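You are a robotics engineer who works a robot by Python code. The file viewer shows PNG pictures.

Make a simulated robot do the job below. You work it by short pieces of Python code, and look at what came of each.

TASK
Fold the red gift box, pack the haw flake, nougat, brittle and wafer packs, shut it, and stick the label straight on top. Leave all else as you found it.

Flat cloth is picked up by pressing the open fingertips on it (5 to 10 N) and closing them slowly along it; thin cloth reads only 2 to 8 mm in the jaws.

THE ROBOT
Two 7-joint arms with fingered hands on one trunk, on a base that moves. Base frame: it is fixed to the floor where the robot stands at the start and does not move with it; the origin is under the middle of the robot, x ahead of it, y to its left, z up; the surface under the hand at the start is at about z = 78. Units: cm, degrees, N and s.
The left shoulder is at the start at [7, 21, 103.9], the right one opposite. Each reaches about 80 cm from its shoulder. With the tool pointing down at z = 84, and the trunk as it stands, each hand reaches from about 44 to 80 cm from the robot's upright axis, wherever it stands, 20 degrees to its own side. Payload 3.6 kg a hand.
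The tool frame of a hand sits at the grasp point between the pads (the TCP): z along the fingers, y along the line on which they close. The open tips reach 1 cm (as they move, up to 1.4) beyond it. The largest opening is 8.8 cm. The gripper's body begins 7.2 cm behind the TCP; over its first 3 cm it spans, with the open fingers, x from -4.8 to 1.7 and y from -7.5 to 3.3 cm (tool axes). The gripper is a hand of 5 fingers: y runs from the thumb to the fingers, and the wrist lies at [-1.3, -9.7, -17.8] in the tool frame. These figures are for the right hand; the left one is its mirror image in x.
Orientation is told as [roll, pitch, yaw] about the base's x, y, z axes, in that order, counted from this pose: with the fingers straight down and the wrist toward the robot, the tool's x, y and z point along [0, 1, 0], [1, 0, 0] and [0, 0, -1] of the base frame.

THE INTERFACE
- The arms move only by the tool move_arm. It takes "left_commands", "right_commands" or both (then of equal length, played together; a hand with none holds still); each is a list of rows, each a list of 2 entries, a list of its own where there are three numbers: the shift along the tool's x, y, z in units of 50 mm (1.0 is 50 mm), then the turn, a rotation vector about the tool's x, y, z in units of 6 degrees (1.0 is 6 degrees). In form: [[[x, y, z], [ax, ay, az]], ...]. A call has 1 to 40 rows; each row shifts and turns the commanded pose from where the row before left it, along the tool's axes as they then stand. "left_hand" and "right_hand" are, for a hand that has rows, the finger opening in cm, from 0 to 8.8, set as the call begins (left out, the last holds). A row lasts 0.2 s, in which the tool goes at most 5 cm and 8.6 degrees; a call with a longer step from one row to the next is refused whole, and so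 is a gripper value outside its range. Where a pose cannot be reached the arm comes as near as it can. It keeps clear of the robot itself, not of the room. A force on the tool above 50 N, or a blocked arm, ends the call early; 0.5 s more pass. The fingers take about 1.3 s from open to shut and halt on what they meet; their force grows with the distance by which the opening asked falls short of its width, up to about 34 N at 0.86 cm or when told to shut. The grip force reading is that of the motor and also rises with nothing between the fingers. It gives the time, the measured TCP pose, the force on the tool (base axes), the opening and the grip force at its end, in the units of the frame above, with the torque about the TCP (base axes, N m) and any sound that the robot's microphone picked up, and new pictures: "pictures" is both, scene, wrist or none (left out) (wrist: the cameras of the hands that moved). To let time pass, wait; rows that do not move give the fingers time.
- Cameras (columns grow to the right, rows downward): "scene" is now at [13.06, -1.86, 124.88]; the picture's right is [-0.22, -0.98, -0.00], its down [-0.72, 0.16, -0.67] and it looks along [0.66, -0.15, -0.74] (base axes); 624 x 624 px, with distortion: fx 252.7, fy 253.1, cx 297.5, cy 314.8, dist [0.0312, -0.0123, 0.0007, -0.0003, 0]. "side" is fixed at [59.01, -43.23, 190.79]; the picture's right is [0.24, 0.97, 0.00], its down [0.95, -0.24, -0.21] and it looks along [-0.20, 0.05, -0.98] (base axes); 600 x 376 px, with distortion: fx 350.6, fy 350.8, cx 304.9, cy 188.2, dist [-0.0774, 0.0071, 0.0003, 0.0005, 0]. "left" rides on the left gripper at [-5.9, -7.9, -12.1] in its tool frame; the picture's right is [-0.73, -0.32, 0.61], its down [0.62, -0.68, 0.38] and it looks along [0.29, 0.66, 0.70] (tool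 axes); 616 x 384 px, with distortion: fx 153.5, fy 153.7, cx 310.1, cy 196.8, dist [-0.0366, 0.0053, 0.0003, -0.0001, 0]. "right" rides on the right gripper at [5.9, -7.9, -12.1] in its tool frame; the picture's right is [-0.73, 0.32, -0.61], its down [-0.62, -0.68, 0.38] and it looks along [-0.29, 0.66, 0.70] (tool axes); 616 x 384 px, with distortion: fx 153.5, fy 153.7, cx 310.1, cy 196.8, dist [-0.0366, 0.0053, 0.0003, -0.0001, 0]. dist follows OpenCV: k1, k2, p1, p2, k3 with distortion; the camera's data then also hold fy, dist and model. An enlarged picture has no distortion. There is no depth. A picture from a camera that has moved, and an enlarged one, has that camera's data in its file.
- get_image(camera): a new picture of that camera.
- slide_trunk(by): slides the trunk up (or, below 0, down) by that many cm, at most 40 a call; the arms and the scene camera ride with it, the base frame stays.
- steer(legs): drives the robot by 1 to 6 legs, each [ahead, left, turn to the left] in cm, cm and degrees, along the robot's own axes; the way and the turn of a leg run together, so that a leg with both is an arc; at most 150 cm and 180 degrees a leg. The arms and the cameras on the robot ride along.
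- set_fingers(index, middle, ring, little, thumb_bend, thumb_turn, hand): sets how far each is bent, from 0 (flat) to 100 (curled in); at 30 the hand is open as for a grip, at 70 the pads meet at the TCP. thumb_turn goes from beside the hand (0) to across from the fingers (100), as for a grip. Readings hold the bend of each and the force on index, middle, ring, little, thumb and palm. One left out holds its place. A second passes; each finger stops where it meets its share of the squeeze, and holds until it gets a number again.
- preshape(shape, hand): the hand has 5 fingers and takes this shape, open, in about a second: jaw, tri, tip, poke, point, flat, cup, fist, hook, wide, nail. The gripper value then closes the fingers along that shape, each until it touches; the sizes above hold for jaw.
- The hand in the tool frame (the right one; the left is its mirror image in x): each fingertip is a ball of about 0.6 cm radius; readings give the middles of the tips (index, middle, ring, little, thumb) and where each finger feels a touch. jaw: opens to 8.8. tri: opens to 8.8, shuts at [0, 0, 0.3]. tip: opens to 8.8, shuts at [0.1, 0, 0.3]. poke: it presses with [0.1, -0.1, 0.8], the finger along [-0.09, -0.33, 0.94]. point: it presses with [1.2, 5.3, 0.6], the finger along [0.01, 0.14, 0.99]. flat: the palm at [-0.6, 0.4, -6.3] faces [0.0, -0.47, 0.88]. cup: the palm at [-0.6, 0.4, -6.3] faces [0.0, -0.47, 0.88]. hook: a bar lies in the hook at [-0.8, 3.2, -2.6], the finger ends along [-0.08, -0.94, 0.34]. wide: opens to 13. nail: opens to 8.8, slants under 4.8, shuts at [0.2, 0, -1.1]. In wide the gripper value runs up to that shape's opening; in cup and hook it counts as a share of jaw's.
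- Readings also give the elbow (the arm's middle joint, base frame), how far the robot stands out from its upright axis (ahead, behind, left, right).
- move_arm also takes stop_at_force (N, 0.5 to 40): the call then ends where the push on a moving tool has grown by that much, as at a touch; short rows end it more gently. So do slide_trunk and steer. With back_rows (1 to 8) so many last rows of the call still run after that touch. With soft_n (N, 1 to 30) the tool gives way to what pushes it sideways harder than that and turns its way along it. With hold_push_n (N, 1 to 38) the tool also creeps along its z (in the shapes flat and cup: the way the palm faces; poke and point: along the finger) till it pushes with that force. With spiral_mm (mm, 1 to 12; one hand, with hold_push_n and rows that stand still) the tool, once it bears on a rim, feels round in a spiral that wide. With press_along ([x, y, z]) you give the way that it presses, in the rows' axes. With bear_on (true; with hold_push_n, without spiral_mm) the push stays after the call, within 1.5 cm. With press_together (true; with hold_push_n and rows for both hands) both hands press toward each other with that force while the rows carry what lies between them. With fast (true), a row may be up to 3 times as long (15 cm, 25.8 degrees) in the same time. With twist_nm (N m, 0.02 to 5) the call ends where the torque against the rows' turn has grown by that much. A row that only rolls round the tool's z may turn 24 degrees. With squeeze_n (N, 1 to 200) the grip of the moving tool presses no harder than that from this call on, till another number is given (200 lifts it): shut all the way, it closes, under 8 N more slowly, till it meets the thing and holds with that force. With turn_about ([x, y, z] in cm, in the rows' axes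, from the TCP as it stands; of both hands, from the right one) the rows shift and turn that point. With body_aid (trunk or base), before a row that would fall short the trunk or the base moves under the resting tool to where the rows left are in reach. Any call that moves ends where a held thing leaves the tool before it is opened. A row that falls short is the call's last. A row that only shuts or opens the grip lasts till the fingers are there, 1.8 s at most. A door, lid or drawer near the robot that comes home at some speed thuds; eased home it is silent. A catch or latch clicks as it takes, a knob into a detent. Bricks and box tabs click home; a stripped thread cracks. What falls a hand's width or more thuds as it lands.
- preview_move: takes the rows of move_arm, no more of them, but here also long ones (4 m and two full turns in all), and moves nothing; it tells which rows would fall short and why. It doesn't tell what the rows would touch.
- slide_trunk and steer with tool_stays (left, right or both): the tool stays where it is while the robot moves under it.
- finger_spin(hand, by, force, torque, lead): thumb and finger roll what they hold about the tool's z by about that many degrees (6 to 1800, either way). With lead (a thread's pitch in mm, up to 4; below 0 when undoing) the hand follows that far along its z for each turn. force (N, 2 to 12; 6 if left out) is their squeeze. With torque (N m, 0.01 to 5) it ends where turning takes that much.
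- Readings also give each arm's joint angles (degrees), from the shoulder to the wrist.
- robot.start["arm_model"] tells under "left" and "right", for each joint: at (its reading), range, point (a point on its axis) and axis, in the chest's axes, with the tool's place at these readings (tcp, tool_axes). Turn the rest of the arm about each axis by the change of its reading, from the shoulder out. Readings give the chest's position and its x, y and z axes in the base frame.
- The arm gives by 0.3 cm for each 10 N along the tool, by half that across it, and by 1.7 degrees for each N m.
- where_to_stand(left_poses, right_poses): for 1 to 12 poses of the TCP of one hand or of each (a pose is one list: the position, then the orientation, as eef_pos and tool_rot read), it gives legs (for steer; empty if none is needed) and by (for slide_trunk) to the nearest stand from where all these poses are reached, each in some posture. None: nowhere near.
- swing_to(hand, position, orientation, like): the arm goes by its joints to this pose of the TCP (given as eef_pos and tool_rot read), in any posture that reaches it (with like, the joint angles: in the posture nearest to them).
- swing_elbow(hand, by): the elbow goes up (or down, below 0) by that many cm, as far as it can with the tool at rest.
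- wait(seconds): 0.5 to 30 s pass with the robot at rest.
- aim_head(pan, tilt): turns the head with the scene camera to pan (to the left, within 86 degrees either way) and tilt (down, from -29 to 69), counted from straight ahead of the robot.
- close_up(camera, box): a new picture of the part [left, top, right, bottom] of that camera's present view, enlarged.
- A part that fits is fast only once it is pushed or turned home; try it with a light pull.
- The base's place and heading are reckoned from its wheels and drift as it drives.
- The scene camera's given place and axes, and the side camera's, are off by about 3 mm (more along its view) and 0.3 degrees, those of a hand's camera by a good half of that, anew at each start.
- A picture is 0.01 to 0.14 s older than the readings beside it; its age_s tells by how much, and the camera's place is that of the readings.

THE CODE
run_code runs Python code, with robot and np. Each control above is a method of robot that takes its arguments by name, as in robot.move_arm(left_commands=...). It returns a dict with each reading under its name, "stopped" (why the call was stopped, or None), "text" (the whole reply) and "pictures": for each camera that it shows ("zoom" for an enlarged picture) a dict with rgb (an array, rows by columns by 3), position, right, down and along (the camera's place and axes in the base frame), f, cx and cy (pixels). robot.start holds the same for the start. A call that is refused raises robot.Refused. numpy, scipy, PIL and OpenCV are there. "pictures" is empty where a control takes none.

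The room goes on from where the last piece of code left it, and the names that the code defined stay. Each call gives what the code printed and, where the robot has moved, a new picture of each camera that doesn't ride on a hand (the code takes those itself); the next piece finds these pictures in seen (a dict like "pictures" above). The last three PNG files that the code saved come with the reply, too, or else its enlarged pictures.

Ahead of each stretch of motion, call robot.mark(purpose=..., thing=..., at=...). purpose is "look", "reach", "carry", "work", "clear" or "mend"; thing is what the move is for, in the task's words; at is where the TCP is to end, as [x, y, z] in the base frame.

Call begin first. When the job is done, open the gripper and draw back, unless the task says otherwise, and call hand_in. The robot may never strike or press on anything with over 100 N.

Request:
begin()

```text
The code runs in /workdir/runs/start0.
time: 0.0
left_eef_pos: [56.53, 6.59, 100.52]
left_tool_rot: [0.2, 0.2, 0.1]
left_contact_force: [-0.2, -0.1, 1.0]
left_torque: [0.01, -0.01, 0.02]
left_grip_width: 8.79
left_gripper_force: 0.0
left_shape: jaw
left_bend: [30.0, 30.0, 30.0, 30.0, 30.0, 97.0]
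left_finger forces: [0.1, 0.1, 0.0, 0.1, 0.1, 0.0]
left_fingertips: [[-0.5, 4.96, 0.25], [0.87, 4.95, 0.31], [2.41, 5.08, -0.06], [3.61, 4.8, -1.59], [-0.03, -5.03, 0.05]]
left_joint angles: [113.2, 29.3, -93.9, 96.8, 76.5, -80.9, 68.9]
left_elbow: [32.77, 33.51, 114.84]
right_eef_pos: [48.22, -30.11, 94.9]
right_tool_rot: [0.0, 0.0, 0.0]
right_contact_force: [0.4, -0.5, 0.5]
right_torque: [0.0, -0.01, -0.01]
right_grip_width: 8.75
right_gripper_force: 0.1
right_shape: jaw
right_bend: [30.0, 30.0, 30.0, 30.0, 30.0, 97.0]
right_finger forces: [0.1, 0.0, 0.0, 0.0, 0.1, 0.1]
right_fingertips: [[0.52, 4.9, 0.23], [-0.93, 4.9, 0.33], [-2.33, 5.0, -0.03], [-3.61, 4.79, -1.59], [-0.05, -5.05, 0.11]]
right_joint angles: [85.4, 75.1, -66.6, 122.0, 72.2, -80.8, 46.1]
right_elbow: [17.31, -50.23, 104.59]
trunk travel left (down, up): [-57.5, 36.5]
robot x, y, heading: [-0.06, -0.14, -0.2]
stands out: [62.9, 26.7, 39.8, 57.1]
chest position: [0.2, -0.01, 103.85]
chest axes: [[1.0, 0.0, -0.0027], [0.0, 1.0, 0.0009], [0.0027, -0.0009, 1.0]]
head pan, tilt: [-12.7, 47.6]
at 0 s; pictures: scene, side
```

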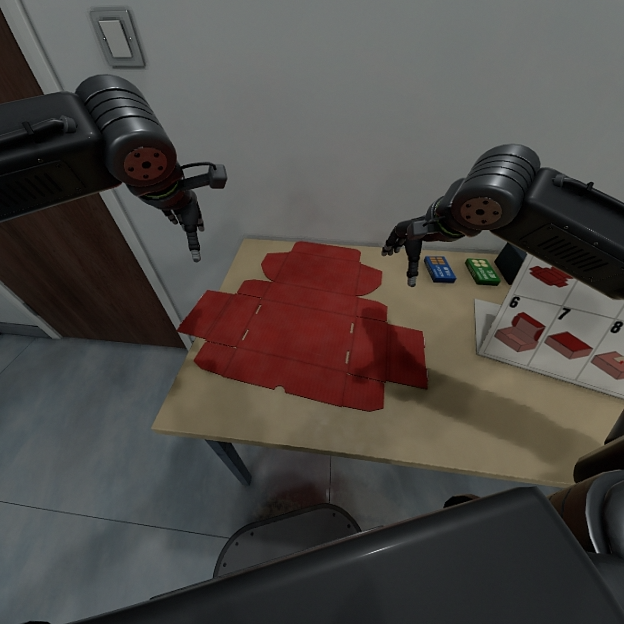

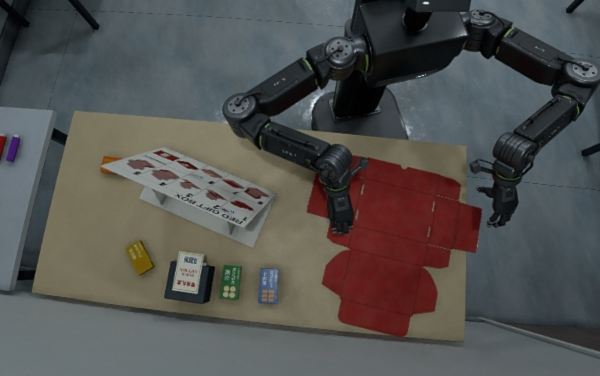

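```python
import json
print(robot.start.keys())
print({k:v for k,v in robot.start.items() if k not in('pictures','text')})
from PIL import Image
def sv(p,name,scale=1):
    im=Image.fromarray(np.asarray(p['rgb']).astype(np.uint8))
    if scale!=1: im=im.resize((int(im.width*scale),int(im.height*scale)),Image.LANCZOS)
    im.save(name)
r=robot.close_up(camera='side',box=[290,140,500,350]); print(r['text']); zs1=r['pictures']['zoom']; sv(zs1,'a.png')
r=robot.close_up(camera='side',box=[90,130,300,320]); zs2=r['pictures']['zoom']; sv(zs2,'b.png')
r=robot.close_up(camera='scene',box=[170,220,440,430]); zc1=r['pictures']['zoom']; sv(zc1,'c.png')
print({k:v for k,v in zc1.items() if k!='rgb'}, zc1['rgb'].shape)
```

```text
dict_keys(['stopped', 'text', 'time', 'left_eef_pos', 'left_tool_rot', 'left_contact_force', 'left_torque', 'left_grip_width', 'left_gripper_force', 'left_shape', 'left_bend', 'left_finger forces', 'left_fingertips', 'left_joint angles', 'left_elbow', 'right_eef_pos', 'right_tool_rot', 'right_contact_force', 'right_torque', 'right_grip_width', 'right_gripper_force', 'right_shape', 'right_bend', 'right_finger forces', 'right_fingertips', 'right_joint angles', 'right_elbow', 'trunk travel left (down, up)', 'robot x, y, heading', 'stands out', 'chest position', 'chest axes', 'head pan, tilt', 'pictures', 'arm_model'])
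{'stopped': None, 'time': 0.0, 'left_eef_pos': [56.53, 6.59, 100.52], 'left_tool_rot': [0.2, 0.2, 0.1], 'left_contact_force': [-0.2, -0.1, 1.0], 'left_torque': [0.01, -0.01, 0.02], 'left_grip_width': 8.79, 'left_gripper_force': 0.0, 'left_shape': 'jaw', 'left_bend': [30.0, 30.0, 30.0, 30.0, 30.0, 97.0], 'left_finger forces': [0.1, 0.1, 0.0, 0.1, 0.1, 0.0], 'left_fingertips': [[-0.5, 4.96, 0.25], [0.87, 4.95, 0.31], [2.41, 5.08, -0.06], [3.61, 4.8, -1.59], [-0.03, -5.03, 0.05]], 'left_joint angles': [113.2, 29.3, -93.9, 96.8, 76.5, -80.9, 68.9], 'left_elbow': [32.77, 33.51, 114.84], 'right_eef_pos': [48.22, -30.11, 94.9], 'right_tool_rot': [0.0, 0.0, 0.0], 'right_contact_force': [0.4, -0.5, 0.5], 'right_torque': [0.0, -0.01, -0.01], 'right_grip_width': 8.75, 'right_gripper_force': 0.1, 'right_shape': 'jaw', 'right_bend': [30.0, 30.0, 30.0, 30.0, 30.0, 97.0], 'right_finger forces': [0.1, 0.0, 0.0, 0.0, 0.1, 0.1], 'right_fingertips': [[0.52, 4.9, 0.23], [-0.93, 4.9, 0.33], [-2.33, 5.0, -0.03], [-3.61, 4.79, -1.59], [-0.05, -5.05, 0.11]], 'right_joint angles': [85.4, 75.1, -66.6, 122.0, 72.2, -80.8, 46.1], 'right_elbow': [17.31, -50.23, 104.59], 'trunk travel left (down, up)': [-57.5, 36.5], 'robot x, y, heading': [-0.06, -0.14, -0.2], 'stands out': [62.9, 26.7, 39.8, 57.1], 'chest position': [0.2, -0.01, 103.85], 'chest axes': [[1.0, 0.0, -0.0027], [0.0, 1.0, 0.0009], [0.0027, -0.0009, 1.0]], 'head pan, tilt': [-12.7, 47.6], 'arm_model': {'left': {'at': [113.16, 29.35, -93.93, 96.76, 76.51, -80.94, 68.94], 'range': [[-66.0, 170.0], [-23.0, 147.0], [-147.0, 147.0], [2.0, 144.0], [-164.0, 164.0], [-81.0, 81.0], [-172.0, 172.0]], 'point': [[6.72, 14.33, 0.02], [6.72, 21.12, 0.01], [14.08, 25.64, 3.18], [32.66, 33.64, 10.96], [38.67, 26.17, 12.84], [46.16, 7.93, 14.62], [49.49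, 7.93, 10.25]], 'axis': [[0.0, -1.0, 0.0009], [-0.3957, 0.0008, 0.9184], [-0.8005, -0.4904, -0.3445], [0.364, 0.0589, -0.9296], [-0.3786, 0.9212, -0.0899], [-0.7426, -0.3603, -0.5646], [-0.6052, -0.0001, 0.7961]], 'slides': [False, False, False, False, False, False, False], 'tcp': [55.93, 6.67, -3.12], 'tool_axes': [[-0.0008, 1.0, -0.0005], [1.0, 0.0008, 0.0043], [0.0043, -0.0005, -1.0]]}, 'right': {'at': [85.38, 75.14, -66.64, 122.03, 72.24, -80.84, 46.11], 'range': [[-66.0, 170.0], [-23.0, 147.0], [-147.0, 147.0], [2.0, 144.0], [-164.0, 164.0], [-81.0, 81.0], [-172.0, 172.0]], 'point': [[6.72, -14.14, 0.05], [6.72, -20.93, 0.05], [9.07, -29.83, -0.12], [17.23, -49.9, 0.41], [25.24, -45.28, 3.54], [37.93, -31.17, 9.21], [41.26, -31.18, 4.84]], 'axis': [[0.0, -1.0, 0.0009], [-0.0779, -0.0009, -0.997], [0.2557, -0.9666, -0.0191], [-0.3106, -0.1009, 0.9452], [0.6405, 0.7125, 0.2865], [0.5741, -0.6921, 0.4375], [0.6055, -0.0008, -0.7958]], 'slides': [False, False, False, False, False, False, False], 'tcp': [47.7, -29.93, -8.52], 'tool_axes': [[-0.0008, 1.0, -0.0017], [1.0, 0.0008, 0.0047], [0.0047, -0.0017, -1.0]]}}}
1.73 times; it has an f, cx and cy of its own
{'position': array([ 13.06,  -1.86, 124.88]), 'right': array([-2.202e-01, -9.755e-01, -3.000e-04]), 'down': array([-0.7227,  0.1633, -0.6716]), 'along': array([ 0.6552, -0.1477, -0.7409]), 'f': 588.7, 'cx': 294.7, 'cy': 288.8, 'age_s': 0.103} (624, 624, 3)
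at 0 s; pictures: a.png, b.png, c.png
```

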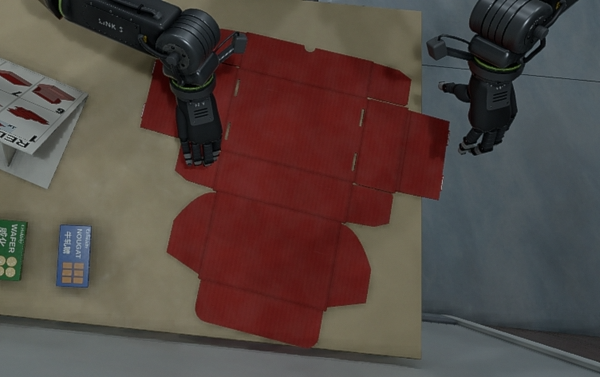

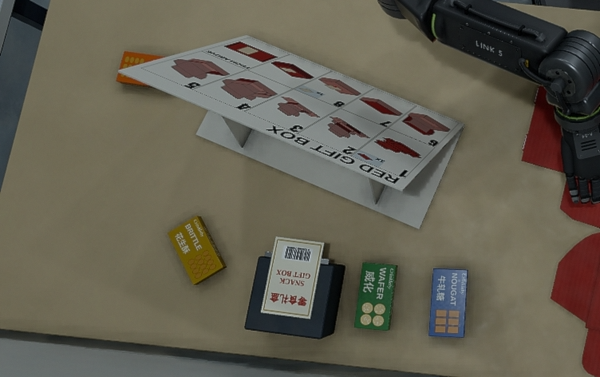

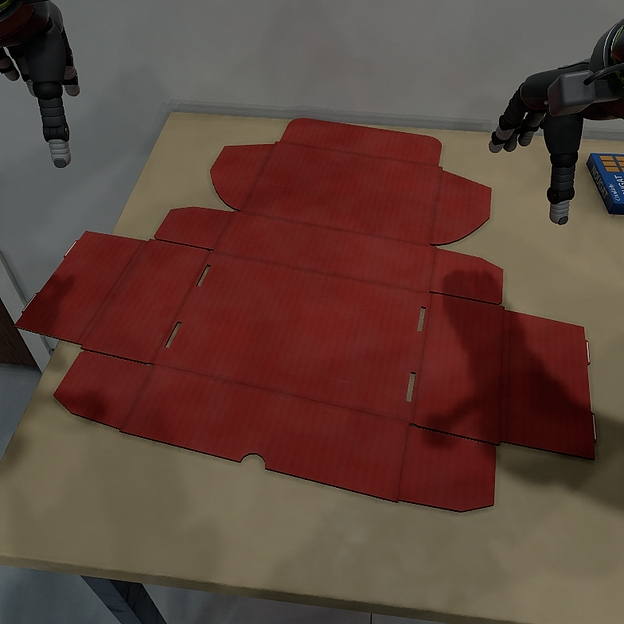

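```python
r=robot.close_up(camera='scene',box=[470,240,624,400]); sv(r['pictures']['zoom'],'a.png',1.5)
r=robot.close_up(camera='side',box=[100,140,200,210]); sv(r['pictures']['zoom'],'b.png',2)
r=robot.close_up(camera='side',box=[180,160,280,240]); sv(r['pictures']['zoom'],'c.png',2)
```

```text
at 0 s; pictures: a.png, b.png, c.png
```

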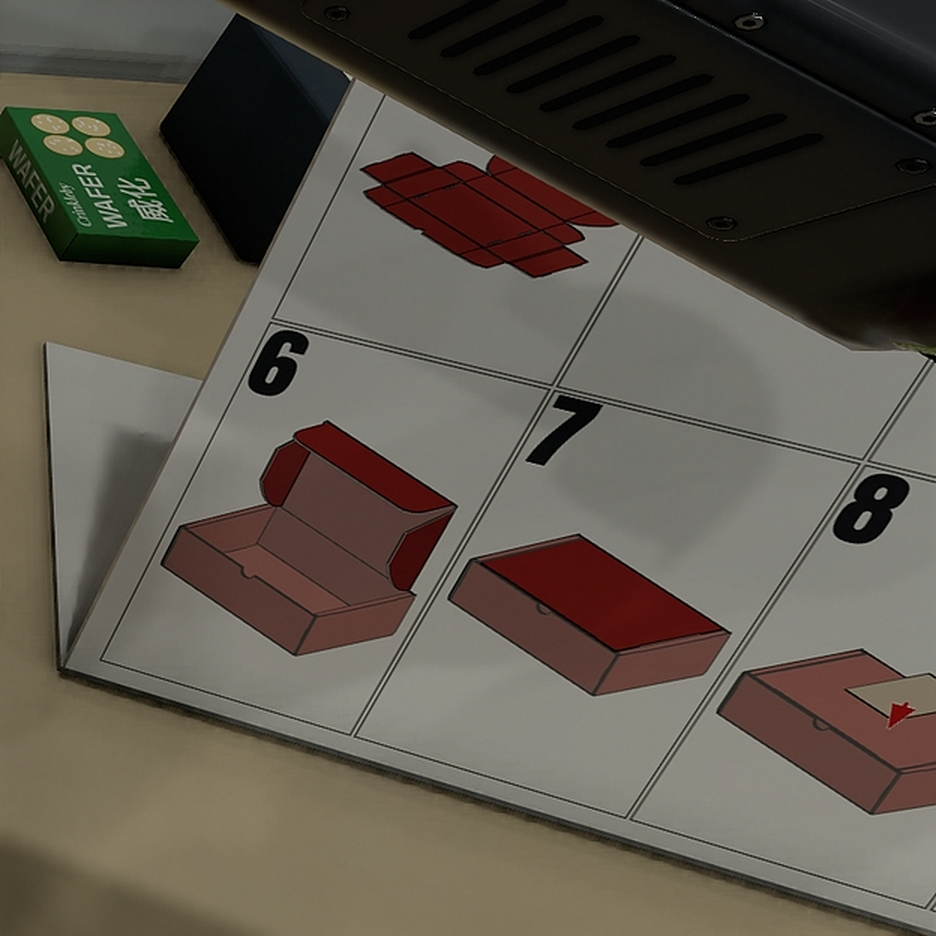

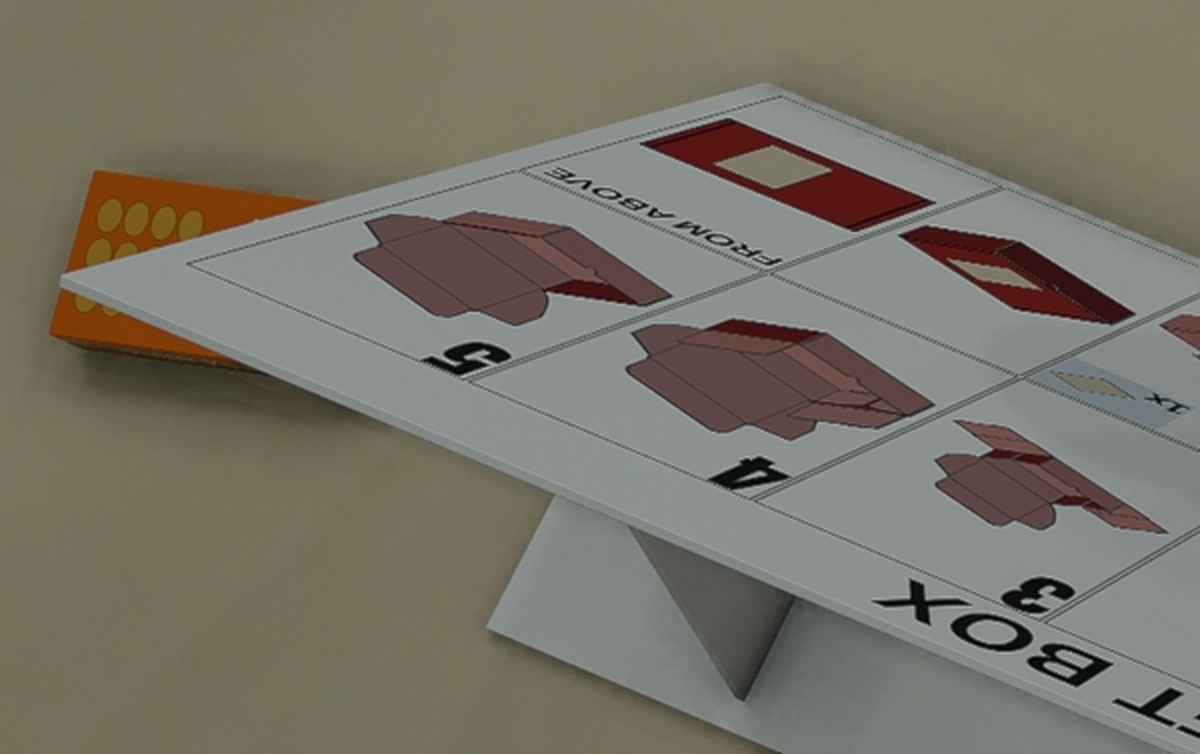

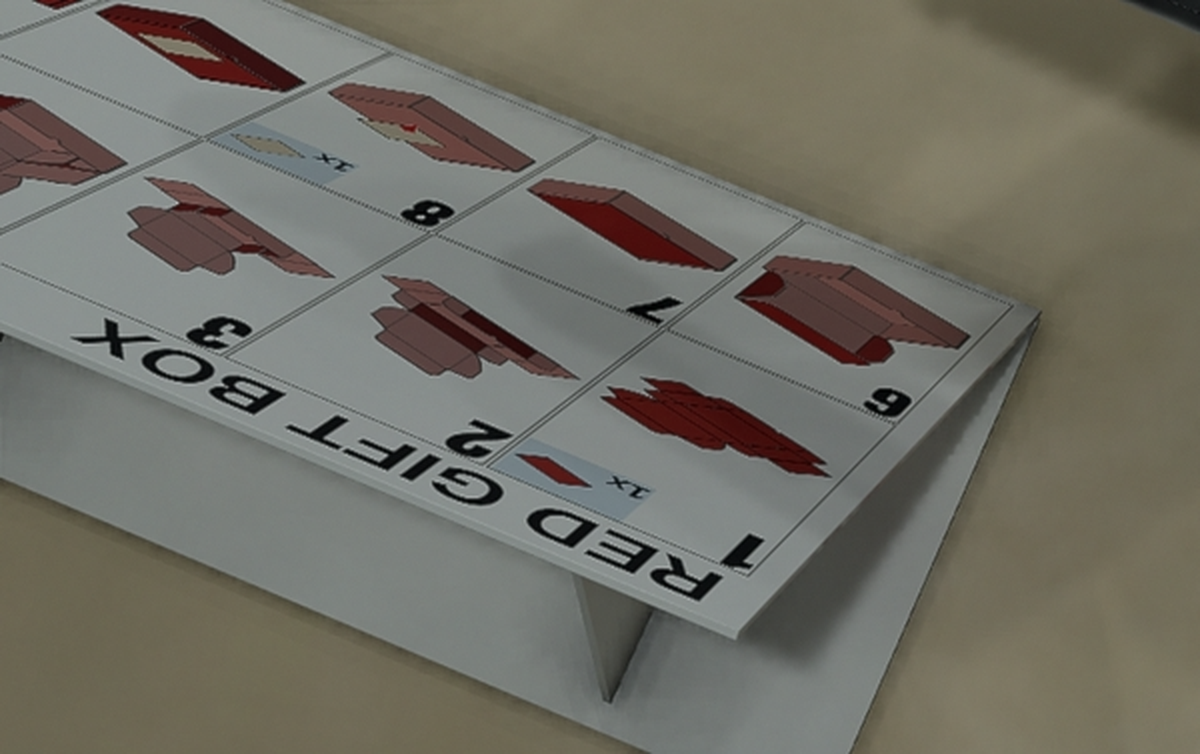

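```python
import cv2
from scipy.spatial.transform import Rotation as Rot
def cam_R(p): return np.array([p['right'],p['down'],p['along']],float)
def proj(p,X):
    X=np.atleast_2d(np.asarray(X,float)); c=(X-np.array(p['position']))@cam_R(p).T
    x=c[:,0]/c[:,2]; y=c[:,1]/c[:,2]
    d=p.get('dist')
    if d is not None:
        k1,k2,p1,p2,k3=d; r2=x*x+y*y; s=1+k1*r2+k2*r2**2+k3*r2**3
        x,y=x*s+2*p1*x*y+p2*(r2+2*x*x), y*s+p1*(r2+2*y*y)+2*p2*x*y
    return np.stack([p['f']*x+p['cx'],p.get('fy',p['f'])*y+p['cy']],1)
def ray(p,uv):
    uv=np.asarray(uv,float).reshape(-1,2)
    d=p.get('dist')
    if d is not None:
        K=np.array([[p['f'],0,p['cx']],[0,p.get('fy',p['f']),p['cy']],[0,0,1]])
        n=cv2.undistortPoints(uv.reshape(-1,1,2),K,np.array(d,float)).reshape(-1,2)
    else: n=(uv-[p['cx'],p['cy']])/p['f']
    v=np.c_[n,np.ones(len(n))]@cam_R(p)
    return v/np.linalg.norm(v,axis=1,keepdims=True)
def onz(p,uv,z):
    v=ray(p,uv); o=np.array(p['position'],float)
    return o+v*((z-o[2])/v[:,2])[:,None]
def tri(ps,uvs):
    A=np.zeros((3,3));b=np.zeros(3);L=[]
    for p,uv in zip(ps,uvs):
        v=ray(p,uv)[0];o=np.array(p['position'],float);M=np.eye(3)-np.outer(v,v);A+=M;b+=M@o;L.append((M,o))
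    X=np.linalg.solve(A,b); return X,[round(float(np.linalg.norm(M@(X-o))),2) for M,o in L]
def plane_view(p,O,U,V,w,h,s):
    # picture of the plane O+u*U+v*V, s px per cm
    uu,vv=np.meshgrid(np.arange(int(w*s))/s,np.arange(int(h*s))/s)
    X=np.asarray(O,float)+uu.reshape(-1,1)*np.asarray(U,float)+vv.reshape(-1,1)*np.asarray(V,float)
    m=proj(p,X).astype(np.float32).reshape(uu.shape+(2,))
    return cv2.remap(np.asarray(p['rgb']).astype(np.uint8),m[...,0],m[...,1],cv2.INTER_CUBIC)
def topview(p,x0,x1,y0,y1,z,s=16,grid=5):
    im=plane_view(p,[x1,y1,z],[0,-1,0],[-1,0,0],y1-y0,x1-x0,s).copy()
    im=np.clip(im.astype(float)*1.5,0,255).astype(np.uint8)
    if grid:
        for x in np.arange(np.ceil(x0/grid)*grid,x1,grid):
            r=int(round((x1-x)*s)); cv2.putText(im,'%d'%x,(2,r-2),0,0.45,(255,255,0),1)
            for y in np.arange(np.ceil(y0/grid)*grid,y1,grid):
                c=int(round((y1-y)*s)); cv2.drawMarker(im,(c,r),(0,255,255),cv2.MARKER_CROSS,6,1)
        for y in np.arange(np.ceil(y0/grid)*grid,y1,grid):
            c=int(round((y1-y)*s)); cv2.putText(im,'%d'%y,(c+2,12),0,0.45,(255,255,0),1)
    return im
print({k:v for k,v in robot.start['pictures']['side'].items() if k!='rgb'})
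Image.fromarray(topview(zs1,25,85,-45,15,78)).save('a.png')
Image.fromarray(topview(zc1,25,85,-45,15,78)).save('b.png')
zb=robot.close_up(camera='side',box=[100,140,280,240])['pictures']['zoom']; sv(zb,'c.png',2)
```

```text
{'position': array([ 59.01, -43.23, 190.79]), 'right': array([0.2413, 0.9704, 0.    ]), 'down': array([ 0.9493, -0.2361, -0.2075]), 'along': array([-0.2013,  0.0501, -0.9782]), 'f': 350.6, 'cx': 304.9, 'cy': 188.2, 'fy': 350.8, 'dist': array([-0.0774,  0.0071,  0.0003,  0.0005,  0.    ]), 'model': 'radial', 'age_s': 0.094}
at 0 s; pictures: a.png, b.png, c.png
```

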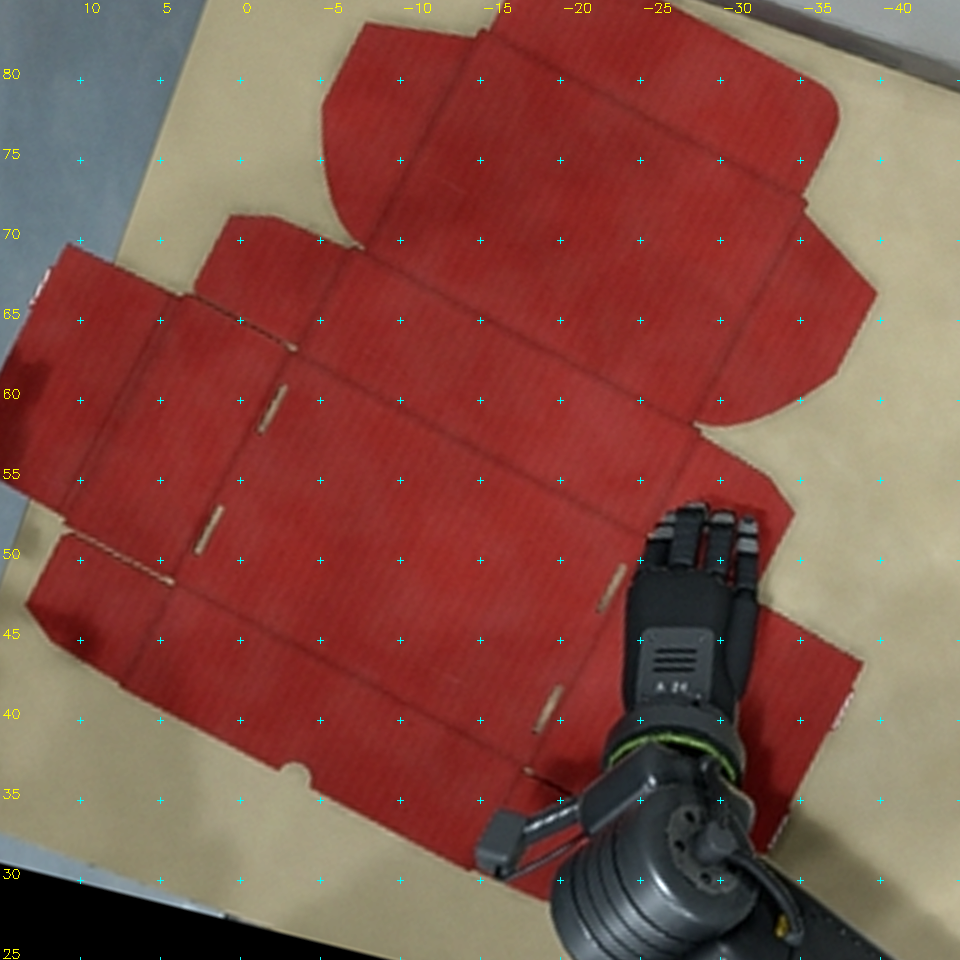

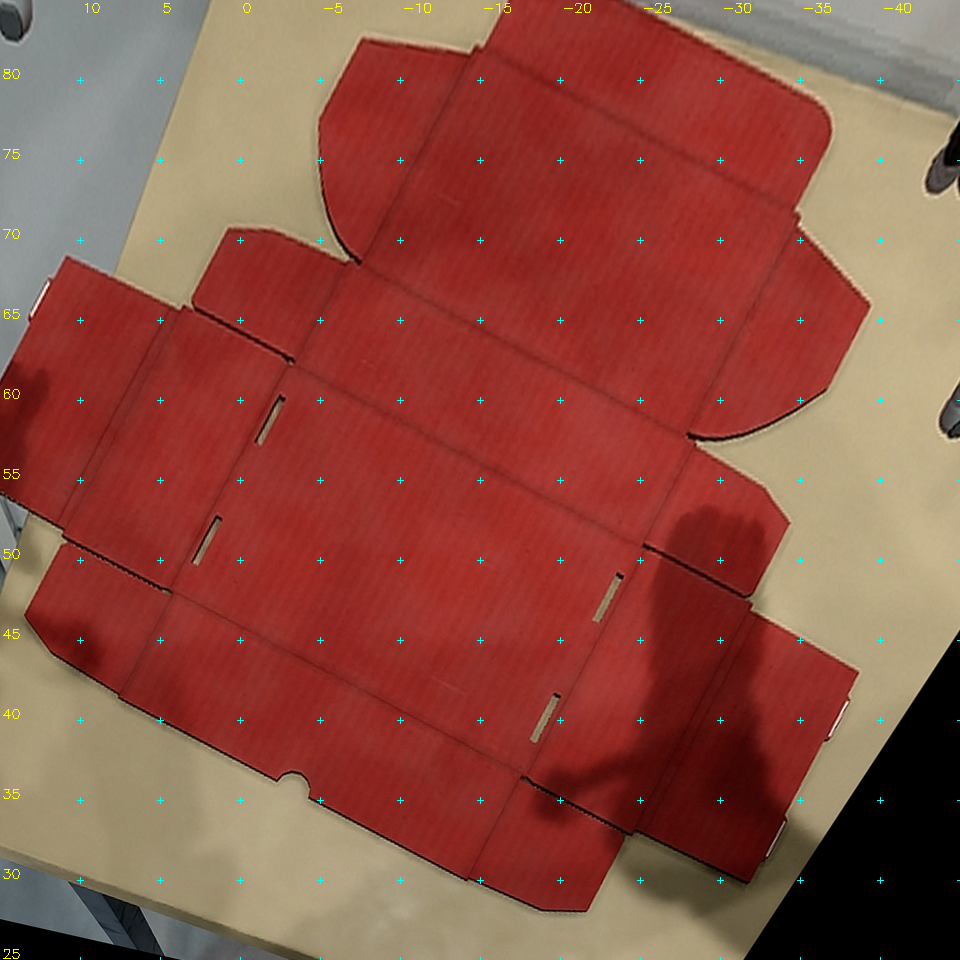

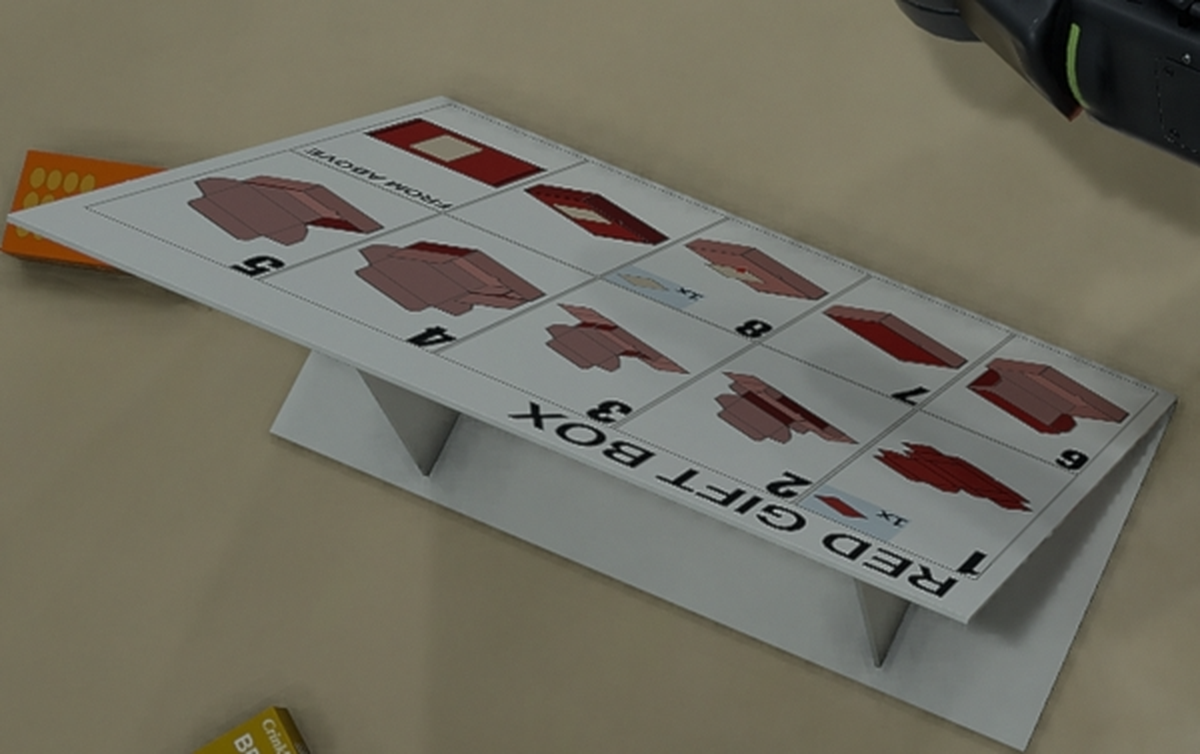

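```python
src=np.array([[968,622],[8,217],[443,97],[1176,393]],np.float32)/2
W,H=1800,900
dst=np.array([[0,0],[W,0],[W,H],[0,H]],np.float32)
Hm=cv2.getPerspectiveTransform(dst,src)
uu,vv=np.meshgrid(np.arange(W),np.arange(H))
q=cv2.perspectiveTransform(np.stack([uu,vv],-1).reshape(-1,1,2).astype(np.float32),Hm).reshape(-1,2)
X=np.array(zb['position'])+ray(zb,q)*100
acc=np.zeros((H,W,3));cnt=np.zeros((H,W,1))
for bx in ([100,140,200,203],[140,155,240,218],[180,165,280,228],[100,140,200,203],[180,165,280,228]):
    z=robot.close_up(camera='side',box=bx)['pictures']['zoom']
    m=proj(z,X).astype(np.float32).reshape(H,W,2)
    im=cv2.remap(z['rgb'],m[...,0],m[...,1],cv2.INTER_CUBIC)
    ok=((m[...,0]>1)&(m[...,0]<z['rgb'].shape[1]-2)&(m[...,1]>1)&(m[...,1]<z['rgb'].shape[0]-2))[...,None]
    acc+=im*ok;cnt+=ok
bd=np.clip(acc/np.maximum(cnt,1)*1.6,0,255).astype(np.uint8)
Image.fromarray(bd).save('a.png')
```

```text
at 0 s; pictures: a.png
```

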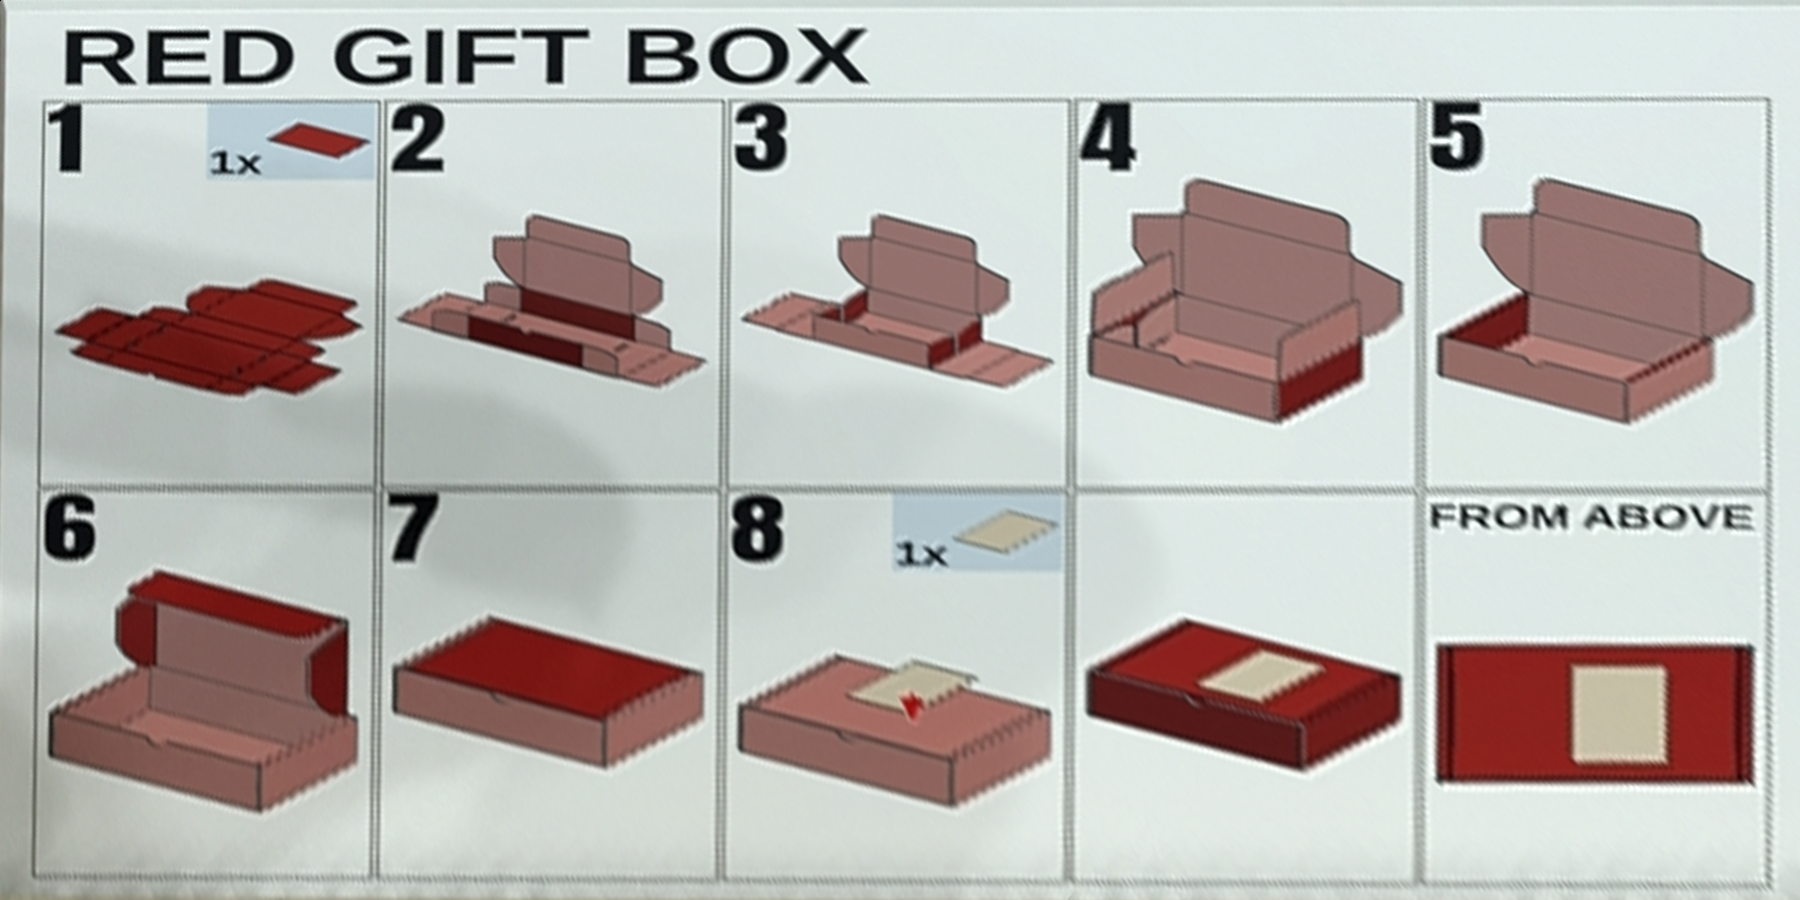

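```python
side0=robot.get_image(camera='side')['pictures']['side']
Image.fromarray(topview(side0,-30,100,-150,30,78,s=7,grid=10)).save('a.png')
z=robot.close_up(camera='side',box=[150,240,250,310])['pictures']['zoom']; sv(z,'b.png',2)
z=robot.close_up(camera='side',box=[0,110,130,200])['pictures']['zoom']; sv(z,'c.png',2)
```

```text
at 0 s; pictures: a.png, b.png, c.png
```

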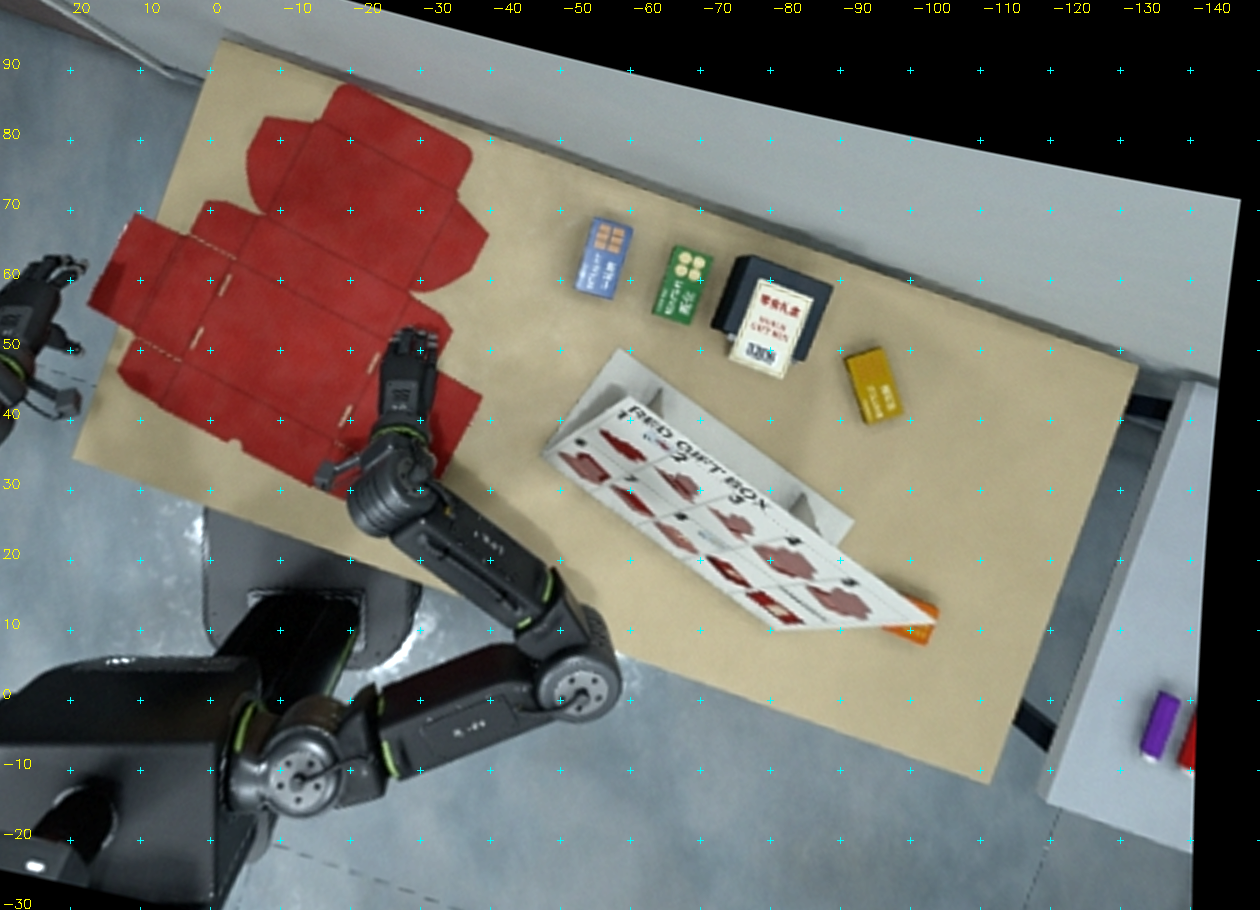

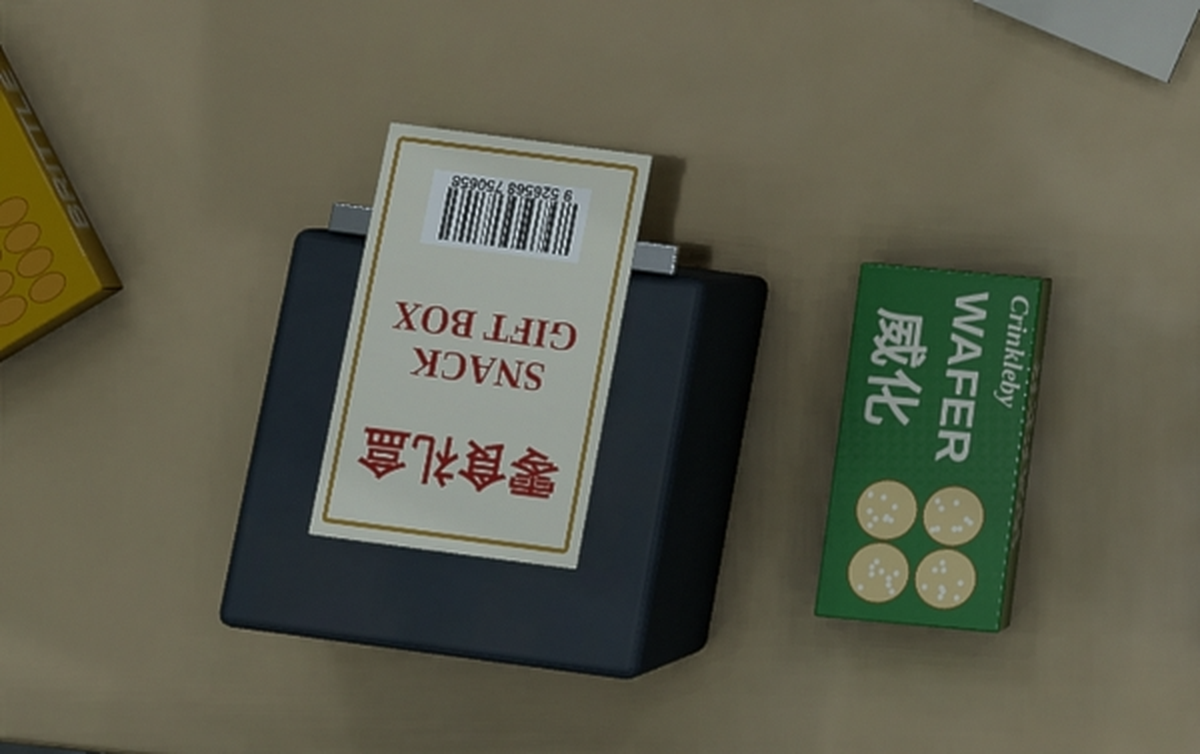

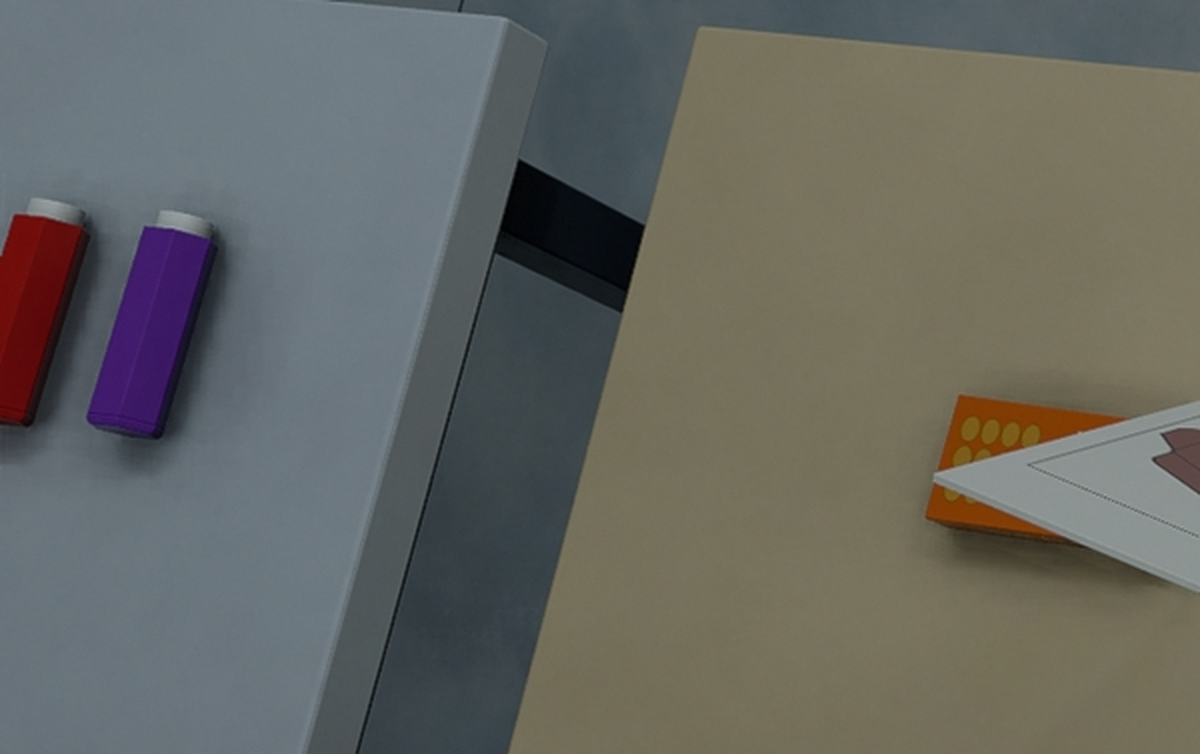

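```python
L0=robot.get_image(camera='left')['pictures']['left'];R0=robot.get_image(camera='right')['pictures']['right']
Image.fromarray(np.vstack([L0['rgb'],R0['rgb']])).resize((1232,1536),Image.LANCZOS).save('a.png')
z1=robot.close_up(camera='scene',box=[110,140,250,280])['pictures']['zoom'];z2=robot.close_up(camera='scene',box=[370,170,500,300])['pictures']['zoom']
Image.fromarray(np.clip(np.hstack([z1['rgb'],z2['rgb']])*1.6,0,255).astype(np.uint8)).save('b.png')
z3=robot.close_up(camera='side',box=[450,130,560,240])['pictures']['zoom'];z4=robot.close_up(camera='side',box=[280,130,390,240])['pictures']['zoom']
Image.fromarray(np.clip(np.vstack([z3['rgb'],z4['rgb']])*1.8,0,255).astype(np.uint8)).resize((1200,1504),Image.LANCZOS).save('c.png')
```

```text
at 0 s; pictures: a.png, b.png, c.png
```

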